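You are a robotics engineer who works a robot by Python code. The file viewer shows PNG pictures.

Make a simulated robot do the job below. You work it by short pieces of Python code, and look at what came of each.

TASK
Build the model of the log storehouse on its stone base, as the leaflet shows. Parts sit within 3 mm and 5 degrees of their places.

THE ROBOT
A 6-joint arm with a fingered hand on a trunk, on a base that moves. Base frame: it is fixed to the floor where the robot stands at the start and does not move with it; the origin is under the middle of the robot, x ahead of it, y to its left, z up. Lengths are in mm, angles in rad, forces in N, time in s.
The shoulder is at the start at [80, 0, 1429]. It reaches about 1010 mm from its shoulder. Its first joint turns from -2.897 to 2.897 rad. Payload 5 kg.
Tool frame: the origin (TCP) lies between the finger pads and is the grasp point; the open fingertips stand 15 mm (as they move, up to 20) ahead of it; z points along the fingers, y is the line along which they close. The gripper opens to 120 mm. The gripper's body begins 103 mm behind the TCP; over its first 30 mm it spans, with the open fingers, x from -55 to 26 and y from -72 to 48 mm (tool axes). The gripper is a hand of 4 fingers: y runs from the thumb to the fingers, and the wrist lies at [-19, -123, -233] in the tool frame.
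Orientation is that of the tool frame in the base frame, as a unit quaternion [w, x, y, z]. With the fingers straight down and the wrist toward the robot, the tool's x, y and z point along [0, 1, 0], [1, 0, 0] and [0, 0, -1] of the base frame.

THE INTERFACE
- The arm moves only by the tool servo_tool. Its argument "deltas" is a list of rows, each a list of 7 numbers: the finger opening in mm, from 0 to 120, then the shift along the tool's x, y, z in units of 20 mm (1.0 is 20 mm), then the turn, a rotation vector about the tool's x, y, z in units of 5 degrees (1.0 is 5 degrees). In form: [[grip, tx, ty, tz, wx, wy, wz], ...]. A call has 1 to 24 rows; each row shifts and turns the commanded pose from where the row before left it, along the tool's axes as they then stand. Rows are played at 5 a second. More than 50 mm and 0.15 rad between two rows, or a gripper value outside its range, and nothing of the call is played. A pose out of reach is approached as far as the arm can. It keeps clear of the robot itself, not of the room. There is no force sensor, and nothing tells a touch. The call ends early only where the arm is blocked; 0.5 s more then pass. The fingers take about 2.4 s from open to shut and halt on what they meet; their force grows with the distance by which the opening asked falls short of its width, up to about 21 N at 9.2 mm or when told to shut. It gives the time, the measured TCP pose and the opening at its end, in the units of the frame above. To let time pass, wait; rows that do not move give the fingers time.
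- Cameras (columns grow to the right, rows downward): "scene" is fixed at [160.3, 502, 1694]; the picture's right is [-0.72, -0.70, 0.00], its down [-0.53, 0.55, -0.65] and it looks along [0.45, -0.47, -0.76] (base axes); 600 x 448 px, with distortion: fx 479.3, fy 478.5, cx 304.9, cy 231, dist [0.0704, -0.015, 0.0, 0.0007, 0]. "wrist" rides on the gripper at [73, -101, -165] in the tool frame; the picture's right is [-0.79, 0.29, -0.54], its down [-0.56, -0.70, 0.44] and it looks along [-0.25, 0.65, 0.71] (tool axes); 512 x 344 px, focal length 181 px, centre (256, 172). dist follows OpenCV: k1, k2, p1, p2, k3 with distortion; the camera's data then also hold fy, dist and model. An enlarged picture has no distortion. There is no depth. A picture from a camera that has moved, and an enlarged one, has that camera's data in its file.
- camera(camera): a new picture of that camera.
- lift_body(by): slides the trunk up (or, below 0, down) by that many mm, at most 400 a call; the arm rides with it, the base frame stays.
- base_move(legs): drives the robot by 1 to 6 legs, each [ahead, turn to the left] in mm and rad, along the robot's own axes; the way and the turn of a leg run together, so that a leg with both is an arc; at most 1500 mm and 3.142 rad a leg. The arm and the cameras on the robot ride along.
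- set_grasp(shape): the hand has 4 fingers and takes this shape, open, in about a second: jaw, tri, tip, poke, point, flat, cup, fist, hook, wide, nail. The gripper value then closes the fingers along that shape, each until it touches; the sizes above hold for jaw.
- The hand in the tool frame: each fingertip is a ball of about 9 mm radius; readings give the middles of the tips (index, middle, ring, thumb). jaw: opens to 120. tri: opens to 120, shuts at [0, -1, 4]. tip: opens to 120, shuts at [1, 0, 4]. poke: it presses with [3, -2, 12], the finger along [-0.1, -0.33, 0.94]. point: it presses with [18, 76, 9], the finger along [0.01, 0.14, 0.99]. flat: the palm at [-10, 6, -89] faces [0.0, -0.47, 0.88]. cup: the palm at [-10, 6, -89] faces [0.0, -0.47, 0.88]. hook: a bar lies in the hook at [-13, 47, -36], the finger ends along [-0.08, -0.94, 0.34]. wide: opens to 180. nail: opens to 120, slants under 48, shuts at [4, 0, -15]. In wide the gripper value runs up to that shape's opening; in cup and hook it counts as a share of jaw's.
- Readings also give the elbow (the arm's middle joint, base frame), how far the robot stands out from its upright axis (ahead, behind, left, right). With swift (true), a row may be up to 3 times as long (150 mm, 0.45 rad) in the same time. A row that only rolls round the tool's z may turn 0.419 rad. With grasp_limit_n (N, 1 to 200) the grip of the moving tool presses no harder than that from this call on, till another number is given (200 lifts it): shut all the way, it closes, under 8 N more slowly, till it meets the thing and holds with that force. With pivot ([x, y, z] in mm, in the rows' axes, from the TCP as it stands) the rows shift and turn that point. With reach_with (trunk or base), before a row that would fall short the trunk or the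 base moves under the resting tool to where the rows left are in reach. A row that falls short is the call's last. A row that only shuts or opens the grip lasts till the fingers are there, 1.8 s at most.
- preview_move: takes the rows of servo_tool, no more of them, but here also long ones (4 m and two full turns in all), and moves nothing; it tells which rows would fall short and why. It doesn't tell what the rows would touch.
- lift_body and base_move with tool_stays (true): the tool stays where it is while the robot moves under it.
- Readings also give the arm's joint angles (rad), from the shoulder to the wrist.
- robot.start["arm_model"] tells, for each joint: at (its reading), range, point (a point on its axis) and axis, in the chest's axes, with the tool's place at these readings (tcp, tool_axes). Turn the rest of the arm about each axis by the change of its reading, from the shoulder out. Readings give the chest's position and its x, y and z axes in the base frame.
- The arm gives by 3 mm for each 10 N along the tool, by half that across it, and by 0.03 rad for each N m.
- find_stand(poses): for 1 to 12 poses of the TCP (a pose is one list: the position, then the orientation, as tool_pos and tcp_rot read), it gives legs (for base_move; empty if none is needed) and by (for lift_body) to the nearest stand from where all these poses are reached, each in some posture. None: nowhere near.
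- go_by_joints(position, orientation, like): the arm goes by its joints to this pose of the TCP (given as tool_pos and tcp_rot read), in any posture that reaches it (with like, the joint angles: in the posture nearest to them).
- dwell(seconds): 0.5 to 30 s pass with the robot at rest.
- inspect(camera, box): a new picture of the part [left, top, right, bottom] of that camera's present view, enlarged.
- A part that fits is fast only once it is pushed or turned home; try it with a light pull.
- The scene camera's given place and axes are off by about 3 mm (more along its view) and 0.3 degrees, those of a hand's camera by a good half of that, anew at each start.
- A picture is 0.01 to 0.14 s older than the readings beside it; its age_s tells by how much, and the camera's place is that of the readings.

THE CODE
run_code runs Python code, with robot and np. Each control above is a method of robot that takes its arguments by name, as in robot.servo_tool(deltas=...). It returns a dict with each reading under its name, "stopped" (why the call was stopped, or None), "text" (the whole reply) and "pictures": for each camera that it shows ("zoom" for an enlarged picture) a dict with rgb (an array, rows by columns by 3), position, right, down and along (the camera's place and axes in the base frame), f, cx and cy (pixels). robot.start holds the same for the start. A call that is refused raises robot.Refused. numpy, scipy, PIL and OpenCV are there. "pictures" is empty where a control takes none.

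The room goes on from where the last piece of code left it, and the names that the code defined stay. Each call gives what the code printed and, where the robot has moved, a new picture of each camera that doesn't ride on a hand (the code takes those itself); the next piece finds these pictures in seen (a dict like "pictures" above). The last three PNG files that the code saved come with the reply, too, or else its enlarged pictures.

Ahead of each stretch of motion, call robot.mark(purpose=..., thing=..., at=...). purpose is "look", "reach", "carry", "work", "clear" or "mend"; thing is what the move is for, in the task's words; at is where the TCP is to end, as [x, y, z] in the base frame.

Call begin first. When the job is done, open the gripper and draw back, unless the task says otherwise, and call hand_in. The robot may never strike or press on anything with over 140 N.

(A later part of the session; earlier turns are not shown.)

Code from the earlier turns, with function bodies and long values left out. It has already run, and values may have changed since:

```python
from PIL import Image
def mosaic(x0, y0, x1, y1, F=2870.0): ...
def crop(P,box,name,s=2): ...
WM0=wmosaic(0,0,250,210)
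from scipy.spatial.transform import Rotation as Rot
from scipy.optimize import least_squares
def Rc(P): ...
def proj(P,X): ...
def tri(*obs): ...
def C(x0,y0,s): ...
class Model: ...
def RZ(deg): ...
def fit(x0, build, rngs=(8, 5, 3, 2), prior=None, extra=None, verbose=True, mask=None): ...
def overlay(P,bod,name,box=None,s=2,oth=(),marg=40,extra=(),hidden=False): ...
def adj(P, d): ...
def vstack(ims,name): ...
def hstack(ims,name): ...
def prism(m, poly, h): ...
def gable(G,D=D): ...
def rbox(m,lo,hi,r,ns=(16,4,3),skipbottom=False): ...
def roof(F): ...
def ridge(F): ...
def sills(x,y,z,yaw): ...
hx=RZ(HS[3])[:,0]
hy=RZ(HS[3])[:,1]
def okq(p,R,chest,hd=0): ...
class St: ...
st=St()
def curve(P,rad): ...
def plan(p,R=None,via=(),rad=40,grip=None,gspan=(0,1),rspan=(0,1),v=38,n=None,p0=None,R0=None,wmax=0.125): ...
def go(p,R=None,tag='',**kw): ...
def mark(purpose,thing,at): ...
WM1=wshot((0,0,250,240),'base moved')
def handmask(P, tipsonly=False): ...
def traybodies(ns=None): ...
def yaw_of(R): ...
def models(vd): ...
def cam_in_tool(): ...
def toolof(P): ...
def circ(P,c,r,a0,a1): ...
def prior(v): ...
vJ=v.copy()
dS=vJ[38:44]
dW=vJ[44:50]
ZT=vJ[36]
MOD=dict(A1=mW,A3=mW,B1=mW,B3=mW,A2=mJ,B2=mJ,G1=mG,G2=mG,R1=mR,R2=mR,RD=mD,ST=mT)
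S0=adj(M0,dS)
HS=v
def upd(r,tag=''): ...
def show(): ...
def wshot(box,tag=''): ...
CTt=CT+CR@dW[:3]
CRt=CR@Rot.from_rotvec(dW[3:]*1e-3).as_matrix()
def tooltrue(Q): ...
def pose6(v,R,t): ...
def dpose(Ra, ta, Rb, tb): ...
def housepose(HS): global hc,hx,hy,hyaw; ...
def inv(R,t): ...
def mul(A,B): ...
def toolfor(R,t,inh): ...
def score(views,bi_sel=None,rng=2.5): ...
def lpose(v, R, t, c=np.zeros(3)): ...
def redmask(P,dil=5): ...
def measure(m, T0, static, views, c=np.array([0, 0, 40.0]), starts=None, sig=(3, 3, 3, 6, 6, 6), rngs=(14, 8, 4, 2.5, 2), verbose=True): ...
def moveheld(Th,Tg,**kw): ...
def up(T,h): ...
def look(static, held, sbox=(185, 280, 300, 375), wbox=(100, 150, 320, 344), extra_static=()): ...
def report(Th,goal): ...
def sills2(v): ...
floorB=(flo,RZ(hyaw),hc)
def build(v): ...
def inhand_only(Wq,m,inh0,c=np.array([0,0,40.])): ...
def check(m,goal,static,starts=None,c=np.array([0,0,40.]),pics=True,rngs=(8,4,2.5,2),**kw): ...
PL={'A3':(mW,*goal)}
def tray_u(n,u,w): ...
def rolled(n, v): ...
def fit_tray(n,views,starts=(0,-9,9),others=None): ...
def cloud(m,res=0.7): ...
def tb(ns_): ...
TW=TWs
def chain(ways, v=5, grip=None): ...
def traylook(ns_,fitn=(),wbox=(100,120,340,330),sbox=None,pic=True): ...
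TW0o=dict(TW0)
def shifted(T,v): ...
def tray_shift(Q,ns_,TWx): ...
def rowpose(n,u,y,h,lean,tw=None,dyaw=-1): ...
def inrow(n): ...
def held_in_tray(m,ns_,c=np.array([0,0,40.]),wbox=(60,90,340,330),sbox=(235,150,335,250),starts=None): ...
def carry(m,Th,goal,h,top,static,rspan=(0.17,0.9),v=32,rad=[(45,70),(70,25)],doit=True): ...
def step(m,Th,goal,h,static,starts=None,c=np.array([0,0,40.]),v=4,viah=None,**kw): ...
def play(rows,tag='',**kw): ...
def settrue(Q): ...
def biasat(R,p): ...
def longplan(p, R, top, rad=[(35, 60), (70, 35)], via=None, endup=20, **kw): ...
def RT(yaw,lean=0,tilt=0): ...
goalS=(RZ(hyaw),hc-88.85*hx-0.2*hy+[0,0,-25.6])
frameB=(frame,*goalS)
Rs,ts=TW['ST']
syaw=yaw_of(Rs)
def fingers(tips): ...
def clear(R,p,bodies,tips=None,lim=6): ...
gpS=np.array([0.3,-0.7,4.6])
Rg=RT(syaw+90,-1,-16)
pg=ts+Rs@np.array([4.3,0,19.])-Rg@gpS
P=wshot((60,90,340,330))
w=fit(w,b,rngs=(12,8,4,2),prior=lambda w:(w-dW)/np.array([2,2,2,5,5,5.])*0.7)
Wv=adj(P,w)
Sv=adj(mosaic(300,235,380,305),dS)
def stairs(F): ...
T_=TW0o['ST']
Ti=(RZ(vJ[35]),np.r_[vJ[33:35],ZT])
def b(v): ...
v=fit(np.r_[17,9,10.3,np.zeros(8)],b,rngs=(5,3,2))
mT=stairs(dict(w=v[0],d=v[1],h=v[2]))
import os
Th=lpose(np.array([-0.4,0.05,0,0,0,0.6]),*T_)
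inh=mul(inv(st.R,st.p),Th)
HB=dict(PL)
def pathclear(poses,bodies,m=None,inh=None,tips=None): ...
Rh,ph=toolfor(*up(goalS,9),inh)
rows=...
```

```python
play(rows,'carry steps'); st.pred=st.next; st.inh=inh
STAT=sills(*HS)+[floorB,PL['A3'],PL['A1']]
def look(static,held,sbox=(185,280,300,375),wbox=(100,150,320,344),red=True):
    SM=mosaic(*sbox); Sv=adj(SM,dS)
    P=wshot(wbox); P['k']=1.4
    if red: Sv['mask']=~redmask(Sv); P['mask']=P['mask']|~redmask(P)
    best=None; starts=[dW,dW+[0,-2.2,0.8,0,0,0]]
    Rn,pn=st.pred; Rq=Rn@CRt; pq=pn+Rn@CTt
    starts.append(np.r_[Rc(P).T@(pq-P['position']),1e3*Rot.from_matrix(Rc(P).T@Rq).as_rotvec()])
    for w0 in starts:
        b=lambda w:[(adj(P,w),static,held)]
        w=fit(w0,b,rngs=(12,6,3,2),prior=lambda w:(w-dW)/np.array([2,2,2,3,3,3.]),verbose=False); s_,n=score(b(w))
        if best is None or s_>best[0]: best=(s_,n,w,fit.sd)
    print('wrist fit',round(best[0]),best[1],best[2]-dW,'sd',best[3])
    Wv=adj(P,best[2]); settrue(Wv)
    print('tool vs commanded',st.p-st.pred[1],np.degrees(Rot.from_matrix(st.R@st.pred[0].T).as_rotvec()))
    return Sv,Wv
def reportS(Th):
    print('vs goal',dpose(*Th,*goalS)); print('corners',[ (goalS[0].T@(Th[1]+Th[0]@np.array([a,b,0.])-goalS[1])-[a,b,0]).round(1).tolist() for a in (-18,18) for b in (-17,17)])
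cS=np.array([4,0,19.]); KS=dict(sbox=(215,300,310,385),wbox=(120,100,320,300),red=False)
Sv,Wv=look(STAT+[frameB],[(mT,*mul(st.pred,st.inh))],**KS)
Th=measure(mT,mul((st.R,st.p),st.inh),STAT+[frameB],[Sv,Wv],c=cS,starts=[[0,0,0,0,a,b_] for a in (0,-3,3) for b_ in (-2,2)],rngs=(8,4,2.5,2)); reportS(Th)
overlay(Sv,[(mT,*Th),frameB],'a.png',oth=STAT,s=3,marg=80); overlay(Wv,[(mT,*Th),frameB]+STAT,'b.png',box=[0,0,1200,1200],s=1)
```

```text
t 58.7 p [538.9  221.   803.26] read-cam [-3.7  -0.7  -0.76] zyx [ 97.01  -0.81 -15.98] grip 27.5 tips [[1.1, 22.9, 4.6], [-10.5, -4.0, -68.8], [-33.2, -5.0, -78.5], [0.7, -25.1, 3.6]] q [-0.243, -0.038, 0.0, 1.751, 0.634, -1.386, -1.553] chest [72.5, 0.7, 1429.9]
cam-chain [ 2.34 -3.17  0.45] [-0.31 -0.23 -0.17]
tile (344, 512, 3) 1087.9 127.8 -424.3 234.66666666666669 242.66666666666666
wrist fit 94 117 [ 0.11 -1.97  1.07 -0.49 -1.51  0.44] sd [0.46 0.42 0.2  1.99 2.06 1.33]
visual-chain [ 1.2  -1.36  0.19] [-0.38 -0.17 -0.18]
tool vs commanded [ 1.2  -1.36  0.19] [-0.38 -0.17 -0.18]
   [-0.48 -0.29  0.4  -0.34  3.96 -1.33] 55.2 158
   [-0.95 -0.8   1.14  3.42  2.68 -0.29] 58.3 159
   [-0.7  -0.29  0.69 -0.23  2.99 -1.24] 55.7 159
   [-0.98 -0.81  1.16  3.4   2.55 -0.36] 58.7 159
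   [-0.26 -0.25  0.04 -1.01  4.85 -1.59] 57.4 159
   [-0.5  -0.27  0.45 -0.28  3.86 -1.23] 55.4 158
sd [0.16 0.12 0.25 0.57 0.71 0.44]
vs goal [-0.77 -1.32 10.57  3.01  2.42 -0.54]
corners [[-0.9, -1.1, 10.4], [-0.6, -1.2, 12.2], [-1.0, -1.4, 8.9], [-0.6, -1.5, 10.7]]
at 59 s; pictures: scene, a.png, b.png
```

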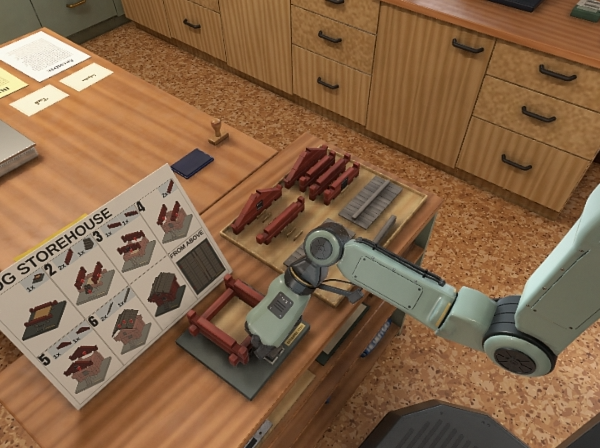

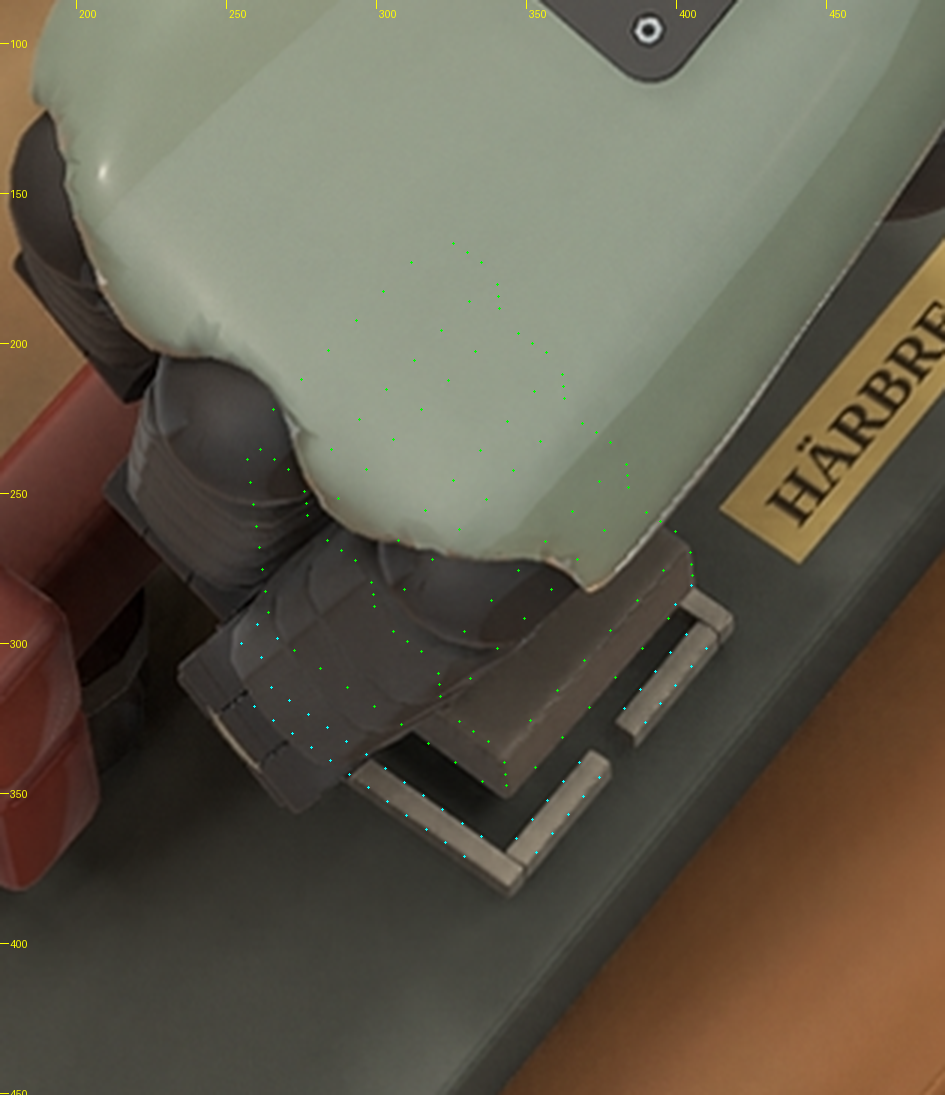

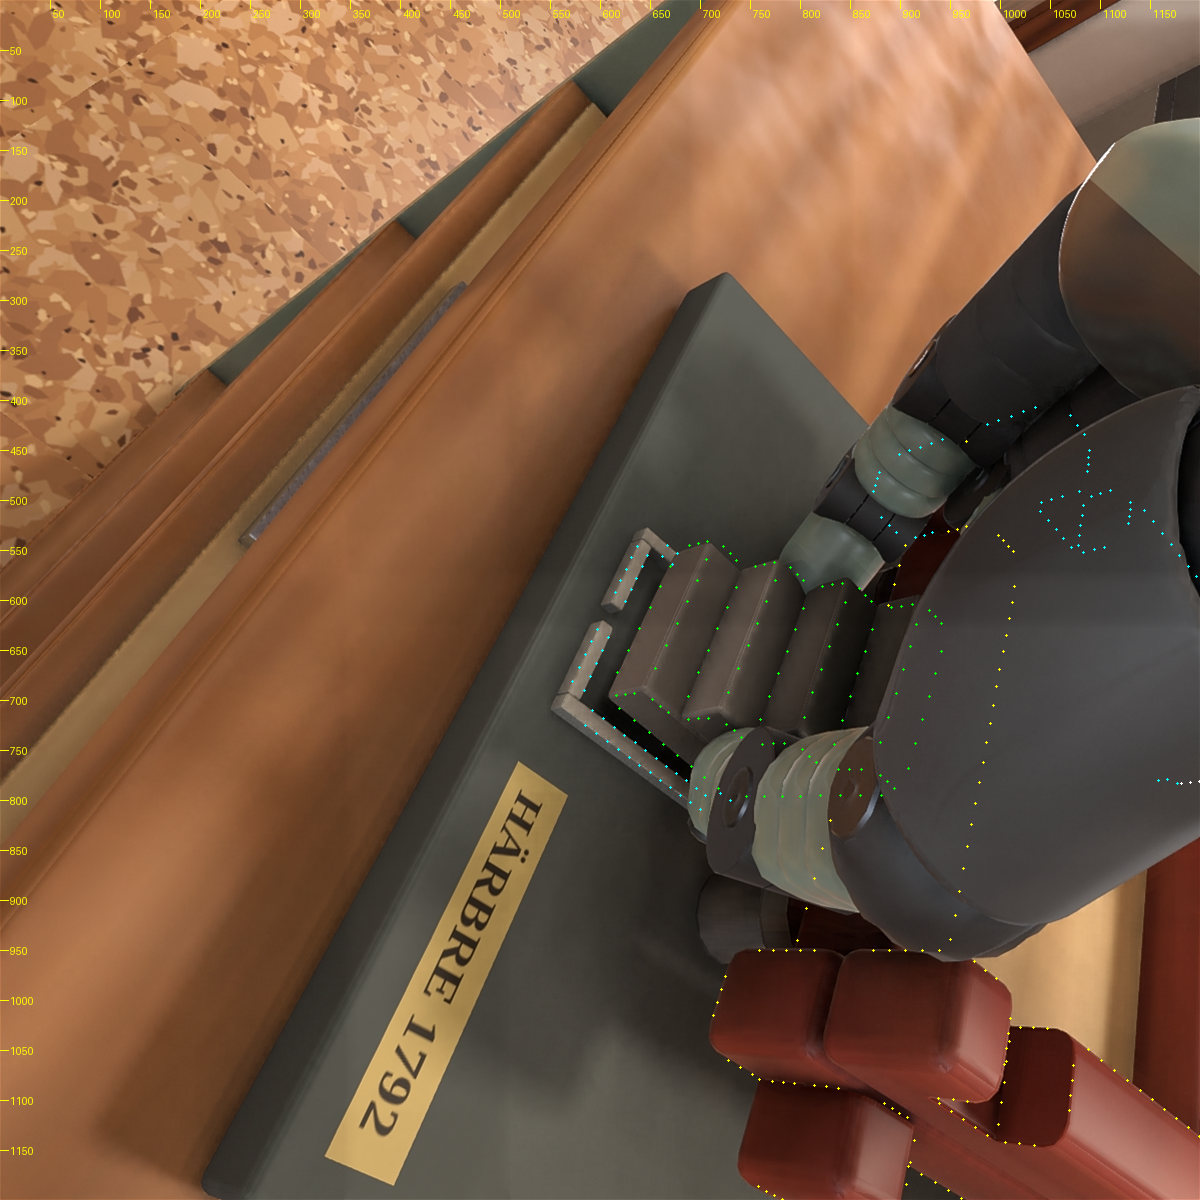

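```python
crop(Sv,[280,240,440,400],'a.png',6.5); crop(Wv,[530,500,830,820],'b.png',3.6)
```

```text
at 59 s; pictures: a.png, b.png
```

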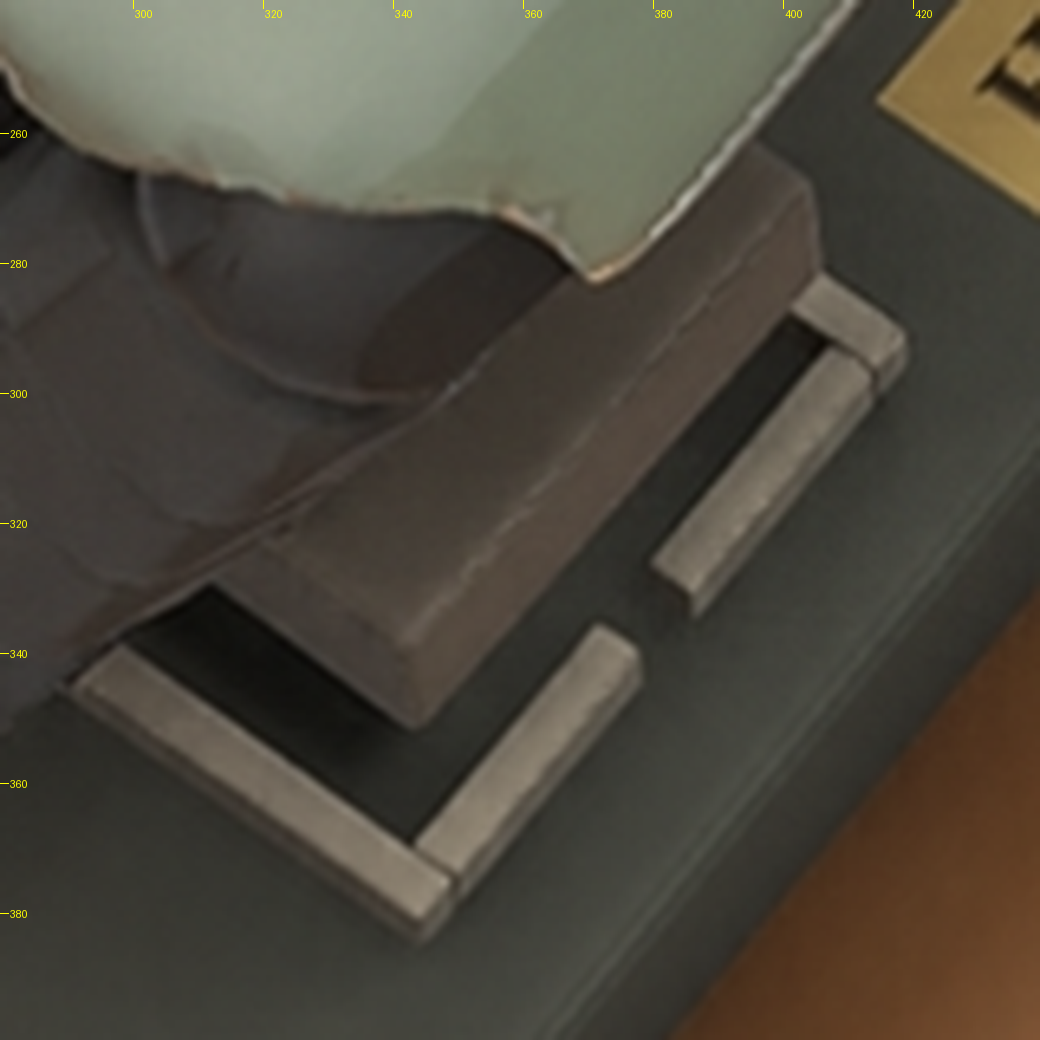

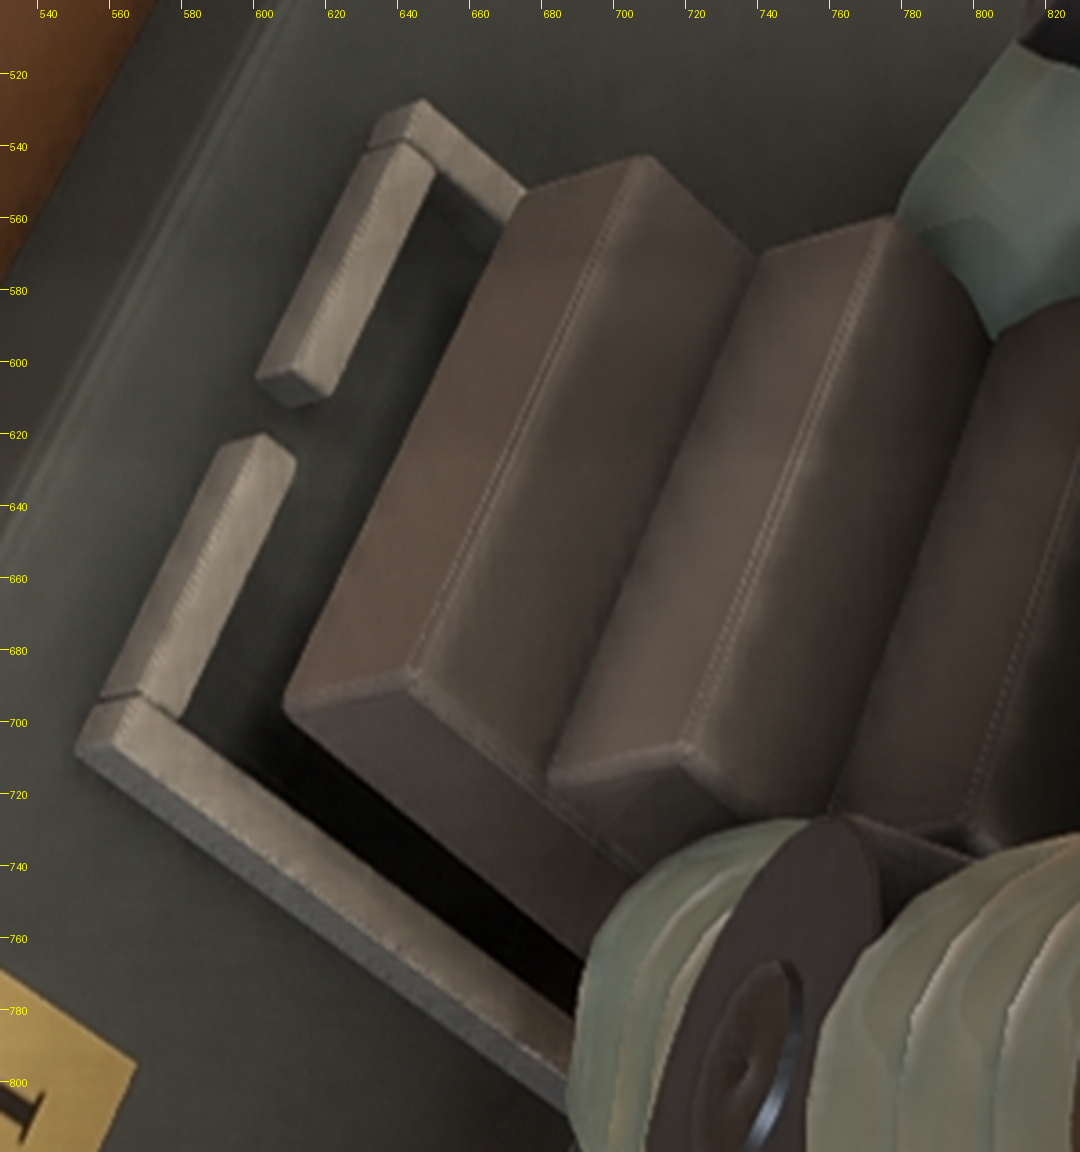

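```python
a_=C(280,240,6.5); b_=C(530,500,3.6)
for nm,a,b in [('frame L',(413,845),(436,170)),('frame R',(832,340),(181,720)),('bot L',(415,732),(522,192)),('bot R',(822,272),(282,705)),('top L',(405,642),(645,152)),('top R',(805,182),(412,678))]:
    X,e=tri((Sv,a_(*a)),(Wv,b_(*b))); print(nm,goalS[0].T@(X-goalS[1]),round(e,2))
w_,d_,h_=17.0,8.95,10.35
OB=[(Sv,a_(415,732),(-2*d_,w_,0)),(Sv,a_(822,272),(-2*d_,-w_,0)),(Sv,a_(405,642),(-2*d_,w_,h_)),(Sv,a_(805,182),(-2*d_,-w_,h_)),
(Wv,b_(522,192),(-2*d_,w_,0)),(Wv,b_(282,705),(-2*d_,-w_,0)),(Wv,b_(645,152),(-2*d_,w_,h_)),(Wv,b_(412,678),(-2*d_,-w_,h_)),(Wv,b_(890,213),(-d_,w_,2*h_)),(Wv,b_(688,750),(-d_,-w_,2*h_)),(Wv,b_(757,257),(-d_,w_,h_)),(Wv,b_(548,772),(-d_,-w_,h_)),(Wv,b_(970,828),(0,-w_,3*h_))]
T0_=mul((st.R,st.p),st.inh)
def f(v):
    R,t=lpose(v,*T0_,cS); return np.r_[np.concatenate([proj(Q,t+R@np.array(X))-uv for Q,uv,X in OB]),v/[3,3,3,3,3,3]]
s=least_squares(f,np.zeros(6)); print(s.x,s.fun.round(1)); Th=lpose(s.x,*T0_,cS); reportS(Th)
```

```text
frame L [-19.09  17.82   2.97] 0.0
frame R [-19.18 -17.99   3.38] 0.02
bot L [-17.68  15.28  10.22] 0.03
bot R [-18.78 -17.98  10.93] 0.08
top L [-17.67  15.17  20.3 ] 0.12
top R [-18.31 -17.83  20.48] 0.1
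[-0.96 -0.08  0.71 -1.81  0.96 -2.21] [-0.9  1.1  0.7 -1.  -2.1  1.9  1.2 -0.6 -0.7  0.6 -1.7  1.7  1.8 -1.   1.4 -0.5  1.7 -1.3  0.6 -0.  -0.4 -1.2 -2.5  2.9 -0.1 -0.8 -0.3 -0.   0.2 -0.6  0.3 -0.7]
vs goal [-0.24 -2.19  9.98 -2.21  0.84 -2.4 ]
corners [[-0.9, -1.4, 10.9], [0.5, -1.5, 9.6], [-1.0, -2.9, 10.4], [0.4, -3.0, 9.1]]
at 59 s; pictures: none, as the robot has not moved
```

```python
Th=lpose(np.array([-0.25,-1.9,10.1,-1.2,0.5,-1.7]),*goalS)
inh=mul(inv(st.R,st.p),Th); st.inh=inh
play(chain([toolfor(*up(goalS,5),inh)],v=3))
Sv,Wv=look(STAT+[frameB],[(mT,*mul(st.pred,st.inh))],**KS)
Th=mul((st.R,st.p),inh); reportS(Th)
overlay(Sv,[(mT,*Th),frameB],'a.png',oth=STAT,box=[280,240,440,400],s=6.5); overlay(Wv,[(mT,*Th),frameB],'b.png',oth=STAT,box=[530,500,830,820],s=3.6)
```

```text
t 59.4 p [538.4  223.96 797.32] read-cam [-3.4  -1.56  2.08] zyx [ 98.37  -2.14 -16.11] grip 27.5 tips [[1.1, 22.9, 4.6], [-10.5, -4.0, -68.8], [-33.2, -5.0, -78.5], [0.7, -25.1, 3.6]] q [-0.232, -0.033, 0.0, 1.723, 0.667, -1.384, -1.597] chest [72.7, 0.8, 1429.9]
cam-chain [ 2.07 -1.78 -0.46] [-0.24  0.15 -0.51]
tile (344, 512, 3) 1087.9 127.8 -424.3 234.66666666666669 242.66666666666666
wrist fit 84 105 [ 1.28 -1.91 -0.33 -1.42 -4.08 -3.58] sd [0.48 0.46 0.2  2.28 2.14 1.58]
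visual-chain [ 1.06 -0.91  0.71] [-0.53  0.11 -0.38]
tool vs commanded [-0.17  0.48  0.54] [-0.15  0.28 -0.2 ]
vs goal [-0.22  0.47  5.56 -0.11  0.3  -0.2 ]
corners [[-0.3, 0.5, 5.7], [-0.2, 0.5, 5.6], [-0.3, 0.4, 5.5], [-0.2, 0.4, 5.4]]
at 59 s; pictures: scene, a.png, b.png
```

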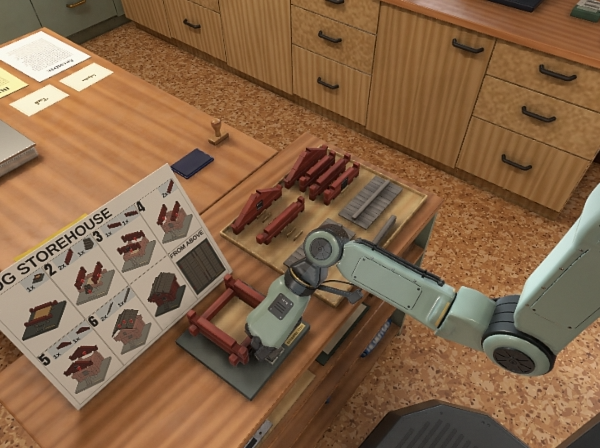

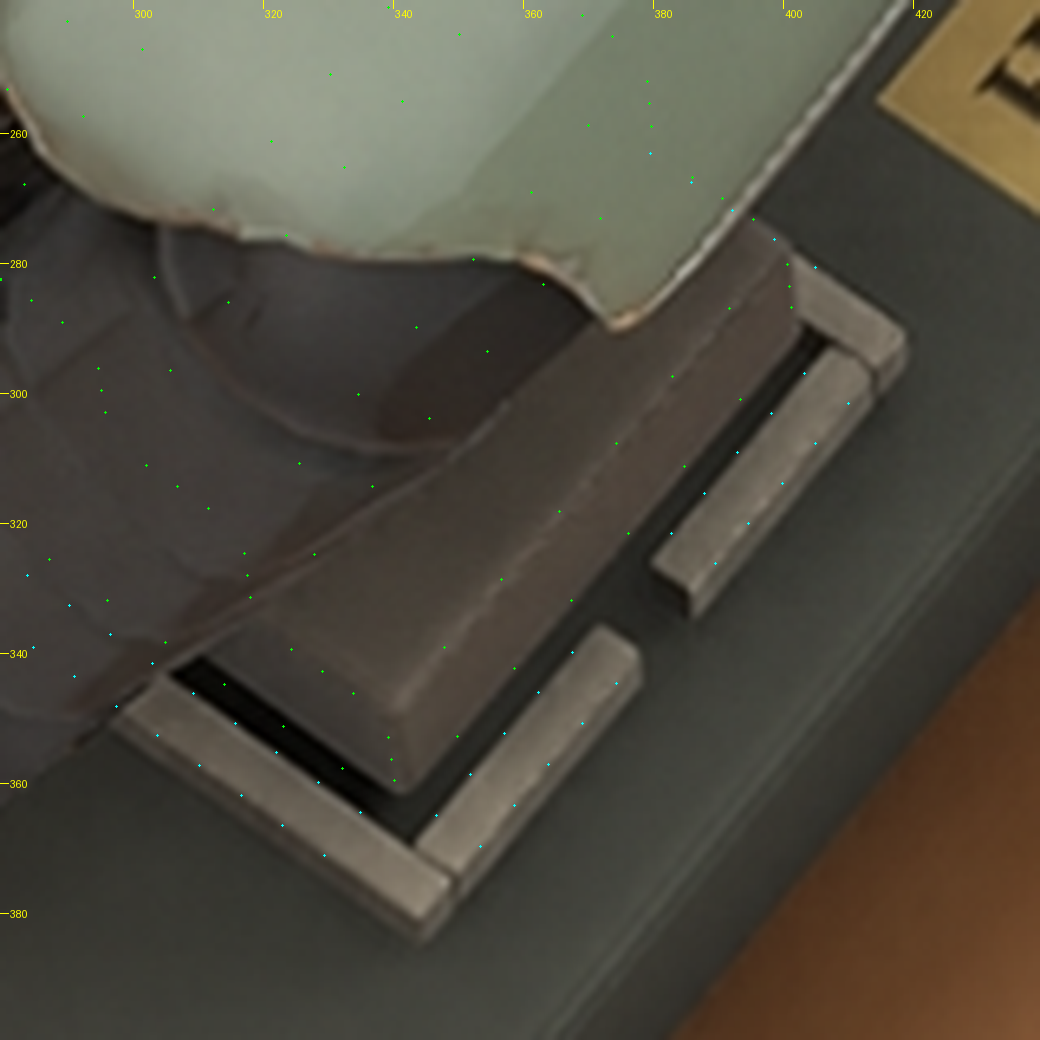

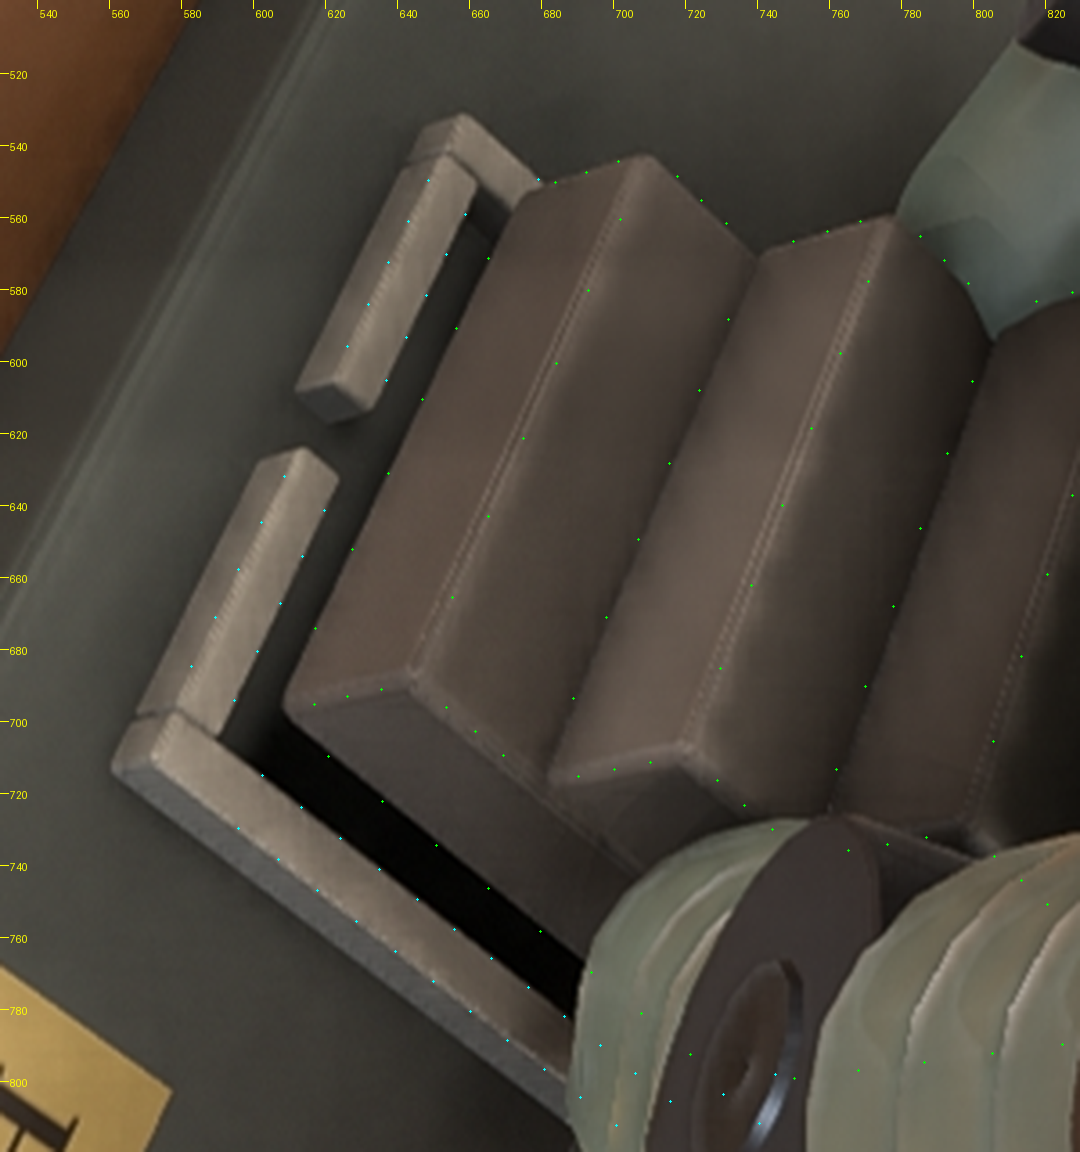

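```python
play(chain([(st.R,st.p-0.3*hy+0.2*hx+[0,0,-5.6])],v=2.9))
Sv,Wv=look(STAT+[frameB],[(mT,*mul(st.pred,st.inh))],**KS)
Th=mul((st.R,st.p),inh); reportS(Th)
overlay(Sv,[(mT,*goalS),frameB],'t1.png',oth=STAT,box=[280,240,440,400],s=4.5); overlay(Wv,[(mT,*goalS),frameB],'t2.png',oth=STAT,box=[530,500,830,820],s=2.4)
def pair(name='a.png'):
    hstack([Image.open('t1.png').copy(),Image.open('t2.png').copy()],name); os.remove('t1.png'); os.remove('t2.png')
pair()
```

```text
t 60.2 p [538.4  224.04 794.63] read-cam [-1.5  -1.04 -0.63] zyx [ 98.49  -2.24 -16.27] grip 27.6 tips [[1.1, 22.9, 4.6], [-10.5, -4.0, -68.8], [-33.2, -5.0, -78.5], [0.7, -25.1, 3.6]] q [-0.23, -0.031, 0.0, 1.709, 0.672, -1.372, -1.607] chest [71.4, 0.2, 1430.2]
cam-chain [ 1.81 -1.48  2.45] [-0.12  0.01 -0.4 ]
tile (344, 512, 3) 1087.9 127.8 -424.3 234.66666666666669 242.66666666666666
wrist fit 80 98 [ 0.4  -1.6   0.62 -0.48 -0.61 -0.49] sd [0.47 0.45 0.19 2.26 2.13 1.57]
visual-chain [ 1.05 -0.06  2.76] [-0.17 -0.   -0.39]
tool vs commanded [0.   0.91 2.05] [ 0.36 -0.11 -0.01]
vs goal [ 0.17  1.21  1.99  0.23  0.14 -0.21]
corners [[0.1, 1.3, 2.0], [0.2, 1.3, 2.1], [0.1, 1.1, 1.9], [0.2, 1.1, 2.0]]
at 60 s; pictures: scene, a.png
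```

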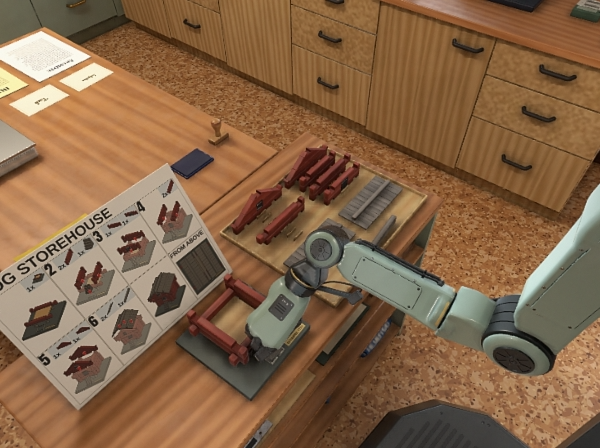

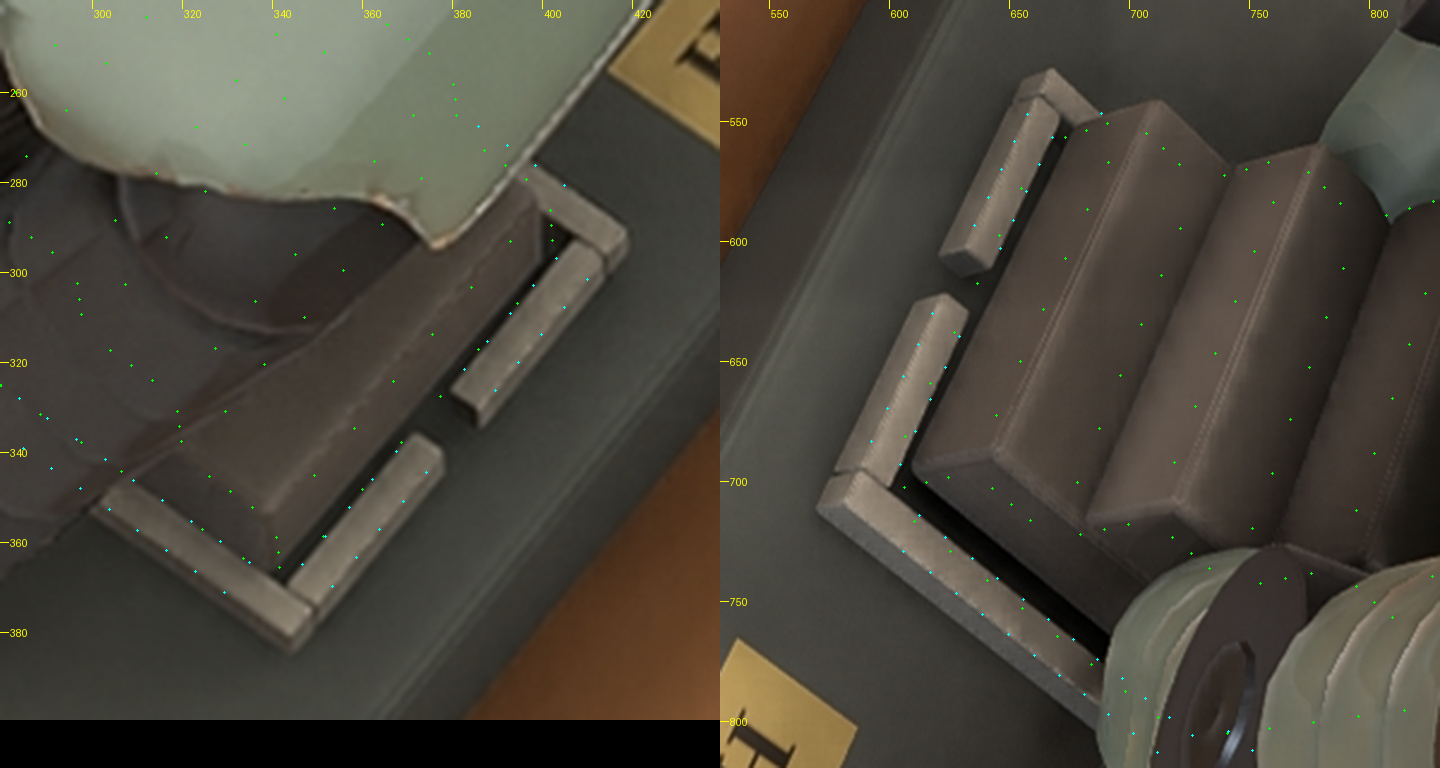

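```python
p_=st.p.copy()
rows=chain([(st.R,p_-1.3*hy-0.2*hx+[0,0,1.8]),(st.R,p_-1.5*hy-0.2*hx+[0,0,0.2])],v=3); play(rows); st.pred=(st.R,p_-1.5*hy+[0,0,-2])
Sv,Wv=look(STAT+[frameB],[(mT,*mul(st.pred,st.inh))],**KS)
Th=mul((st.R,st.p),inh); reportS(Th)
overlay(Sv,[(mT,*goalS),frameB],'t1.png',oth=STAT,box=[280,240,440,400],s=4.5); overlay(Wv,[(mT,*goalS),frameB],'t2.png',oth=STAT,box=[530,500,830,820],s=2.4); pair()
```

```text
t 60.7 p [538.19 223.7  794.68] read-cam [-1.49 -1.   -0.68] zyx [ 98.49  -2.25 -16.28] grip 27.6 tips [[1.1, 22.9, 4.6], [-10.5, -4.0, -68.8], [-33.2, -5.0, -78.5], [0.7, -25.1, 3.6]] q [-0.229, -0.033, 0.0, 1.71, 0.672, -1.374, -1.609] chest [71.8, 0.7, 1430.1]
cam-chain [ 1.59 -0.31  2.3 ] [-0.1   0.   -0.39]
tile (344, 512, 3) 1087.9 127.8 -424.3 234.66666666666669 242.66666666666666
wrist fit 80 98 [ 0.35 -1.19  0.59  0.94 -1.01 -0.68] sd [0.47 0.45 0.2  2.25 2.14 1.58]
visual-chain [0.86 1.01 2.47] [-0.12  0.03 -0.31]
tool vs commanded [-0.37  1.05  1.9 ] [-0.03  0.02  0.08]
vs goal [-0.07  0.81  1.89  0.28  0.16 -0.13]
corners [[-0.1, 0.8, 1.9], [-0.0, 0.8, 2.0], [-0.1, 0.8, 1.8], [-0.0, 0.8, 1.9]]
at 61 s; pictures: scene, a.png
```

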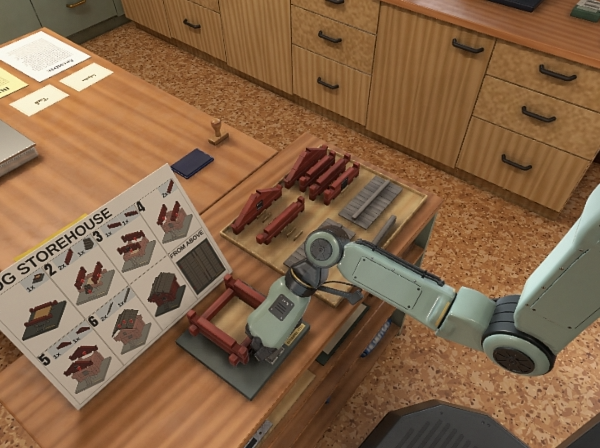

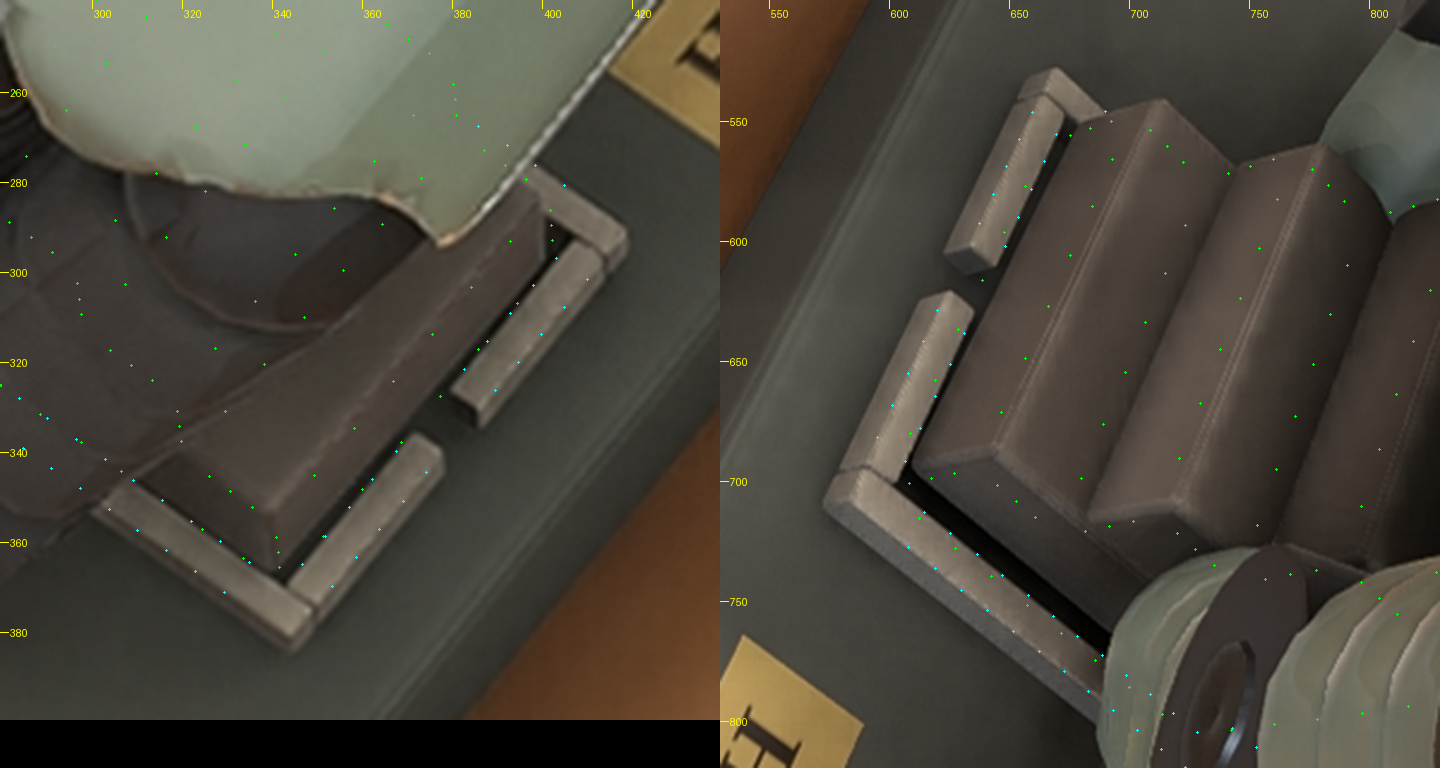

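```python
crop(Sv,[280,240,440,400],'a.png',6.5); crop(Wv,[530,500,830,820],'b.png',3.6)
```

```text
at 61 s; pictures: a.png, b.png
```

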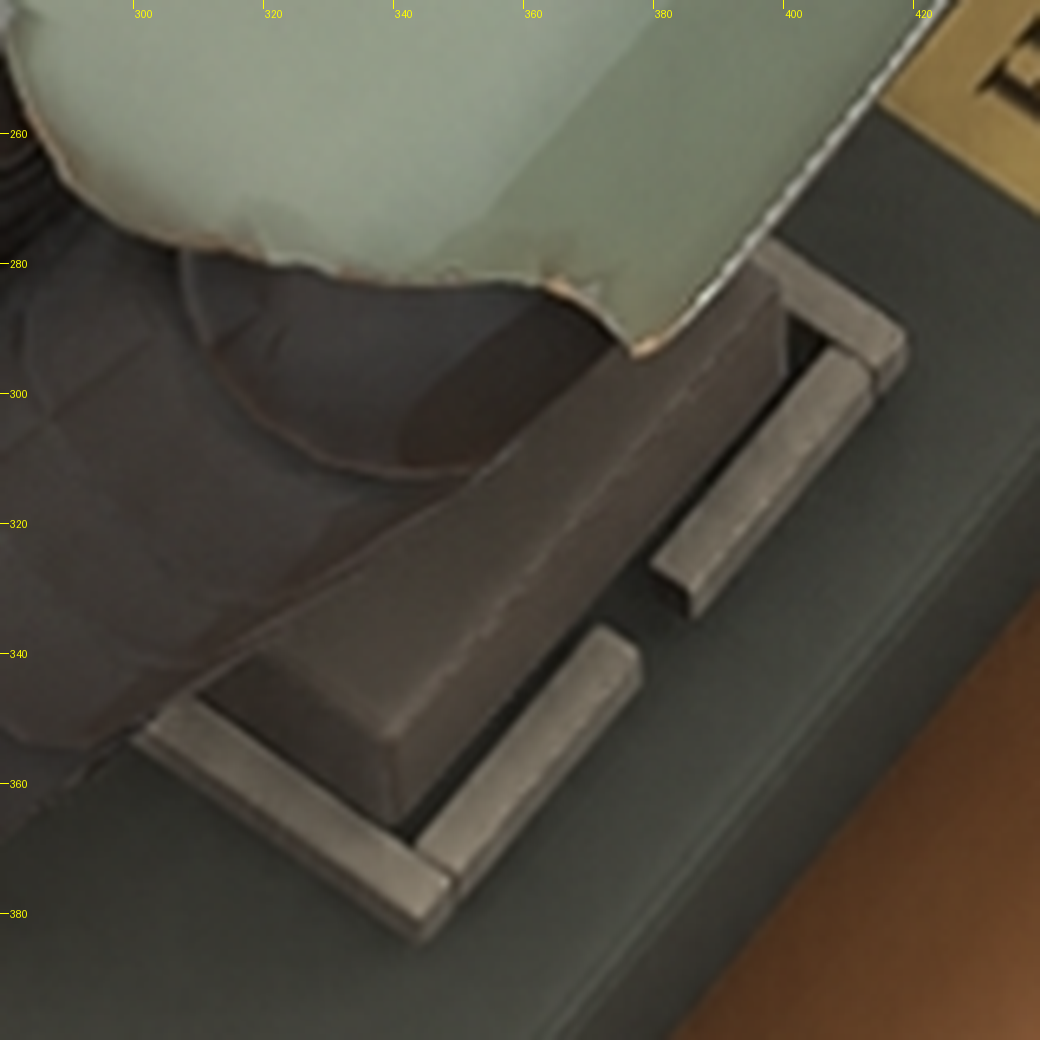

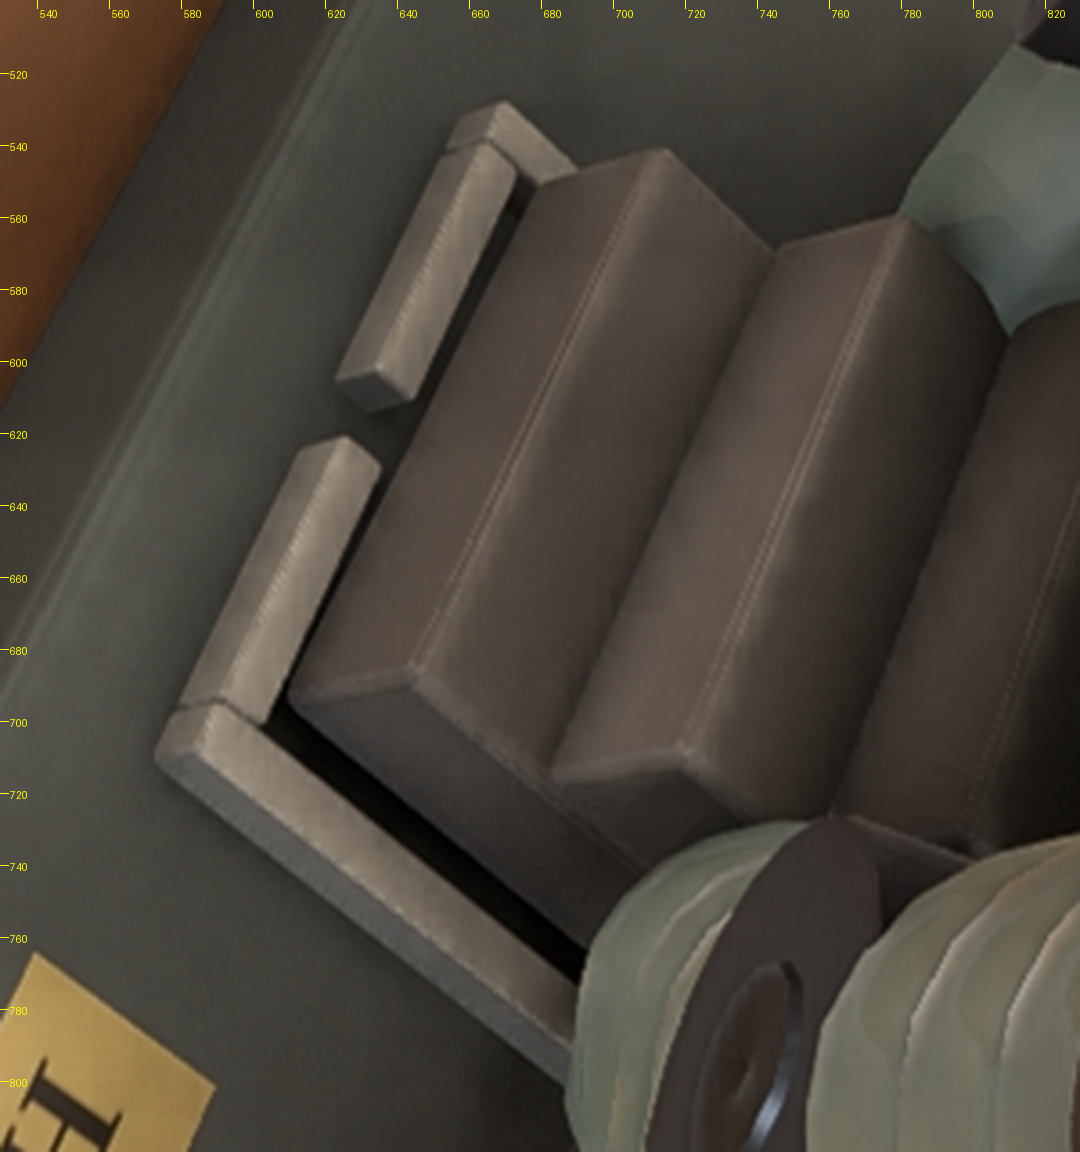

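```python
p_=st.p.copy()
def wrow(d,grip=None): return [st.grip if grip is None else grip,*(st.R.T@np.array(d,float)/20),0,0,0]
play([wrow(0.3*hy+[0,0,3.0]),wrow([0,0,0])]); st.pred=(st.R,p_-1.3*hy+[0,0,1.2])
Sv,Wv=look(STAT+[frameB],[(mT,*mul(st.pred,st.inh))],**KS)
Th=mul((st.R,st.p),inh); reportS(Th)
crop(Sv,[280,240,440,400],'t1.png',4.5); crop(Wv,[530,500,830,820],'t2.png',2.4); pair()
```

```text
t 61.1 p [538.09 223.45 794.97] read-cam [-1.99 -0.75  1.23] zyx [ 98.5   -2.19 -16.24] grip 27.5 tips [[1.1, 22.9, 4.6], [-10.5, -4.0, -68.8], [-33.2, -5.0, -78.5], [0.7, -25.1, 3.6]] q [-0.23, -0.033, 0.0, 1.712, 0.67, -1.377, -1.606] chest [72.5, -0.0, 1429.2]
cam-chain [ 1.54 -0.85 -0.41] [-0.17  0.03 -0.38]
tile (344, 512, 3) 1087.9 127.8 -424.3 234.66666666666669 242.66666666666666
wrist fit 78 98 [ 0.37 -1.2   0.79  1.08 -0.06  0.26] sd [0.48 0.45 0.2  2.26 2.15 1.58]
visual-chain [ 0.94  0.71 -0.22] [-0.13  0.07 -0.34]
tool vs commanded [-0.15  1.28 -0.89] [0.04 0.03 0.04]
vs goal [-0.05  0.8   2.21  0.28  0.2  -0.16]
corners [[-0.1, 0.8, 2.2], [-0.0, 0.8, 2.4], [-0.1, 0.7, 2.1], [-0.0, 0.7, 2.2]]
at 61 s; pictures: scene, a.png
```

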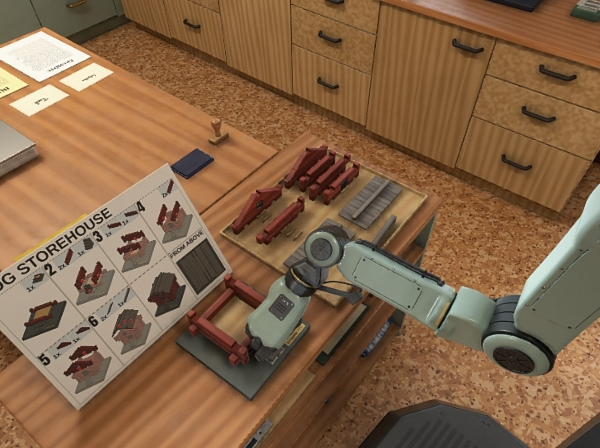

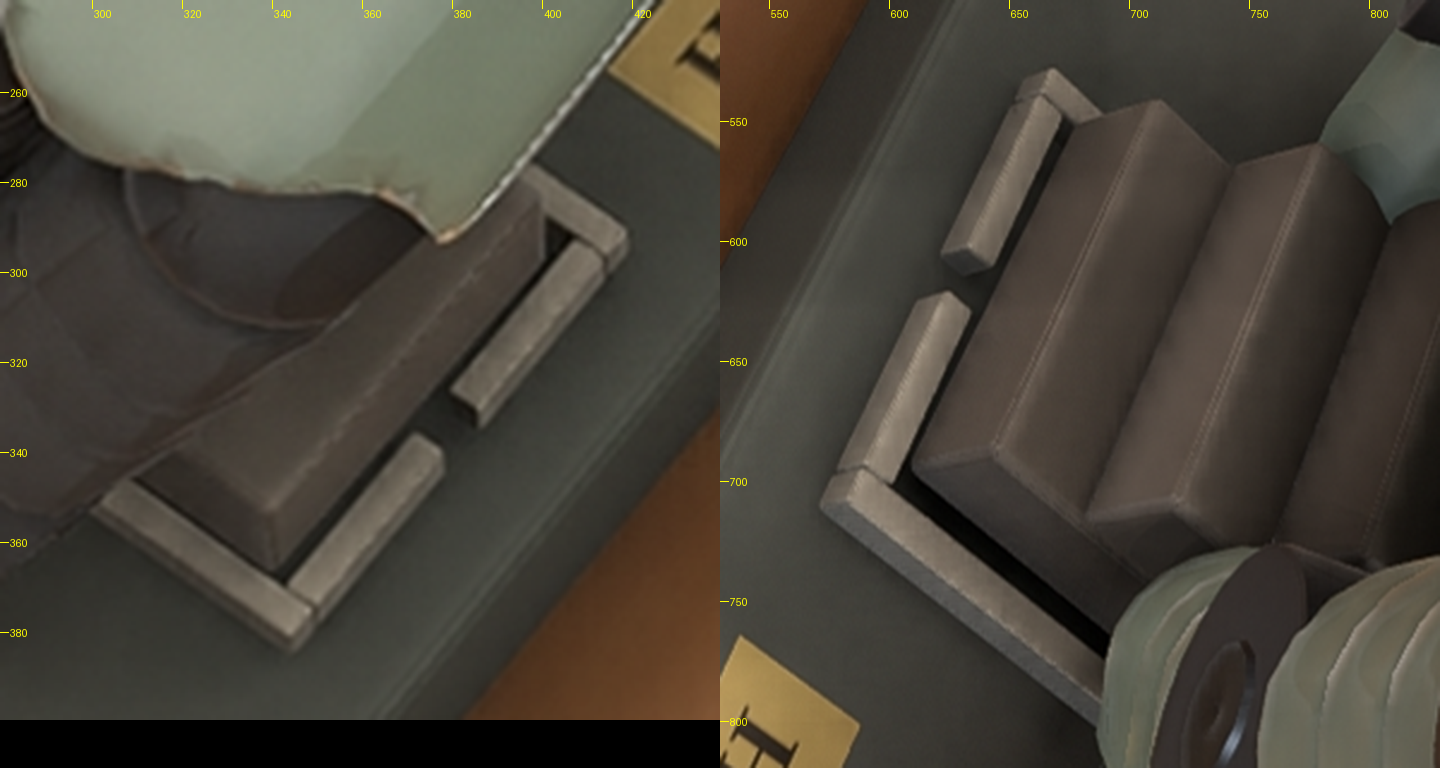

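```python
p_=st.p.copy()
play([wrow(-1.4*hy+[0,0,0.5]),wrow([0,0,0]),wrow([0,0,-2.2]),wrow([0,0,-2.0])]); st.pred=(st.R,p_-1.2*hy+[0,0,-2.2])
Sv,Wv=look(STAT+[frameB],[(mT,*mul(st.pred,st.inh))],**KS)
Th=mul((st.R,st.p),inh); reportS(Th)
overlay(Sv,[(mT,*goalS),frameB],'t1.png',oth=STAT,box=[280,240,440,400],s=4.5); overlay(Wv,[(mT,*goalS),frameB],'t2.png',oth=STAT,box=[530,500,830,820],s=2.4); pair()
```

```text
t 62.4 p [537.3  221.54 792.87] read-cam [-1.7  -0.94 -2.27] zyx [ 98.51  -2.18 -16.24] grip 27.7 tips [[1.1, 22.9, 4.6], [-10.5, -4.0, -68.8], [-33.2, -5.0, -78.5], [-0.4, -25.4, 2.9]] q [-0.225, -0.035, 0.0, 1.707, 0.672, -1.372, -1.614] chest [72.4, -0.0, 1429.3]
cam-chain [ 0.54 -1.38  1.2 ] [-0.18  0.03 -0.37]
tile (344, 512, 3) 1087.9 127.8 -424.3 234.66666666666669 242.66666666666666
wrist fit 75 91 [-0.14 -1.06  1.4  -0.3  -0.84 -0.65] sd [0.48 0.45 0.2  2.3  2.19 1.61]
visual-chain [0.1  0.12 0.46] [-0.24  0.02 -0.35]
tool vs commanded [-0.8  -0.78 -0.82] [-0.06 -0.    0.02]
vs goal [-0.94 -1.11 -0.82  0.17  0.17 -0.17]
corners [[-1.0, -1.1, -0.8], [-0.9, -1.1, -0.7], [-1.0, -1.2, -0.9], [-0.9, -1.2, -0.8]]
at 62 s; pictures: scene, a.png
```

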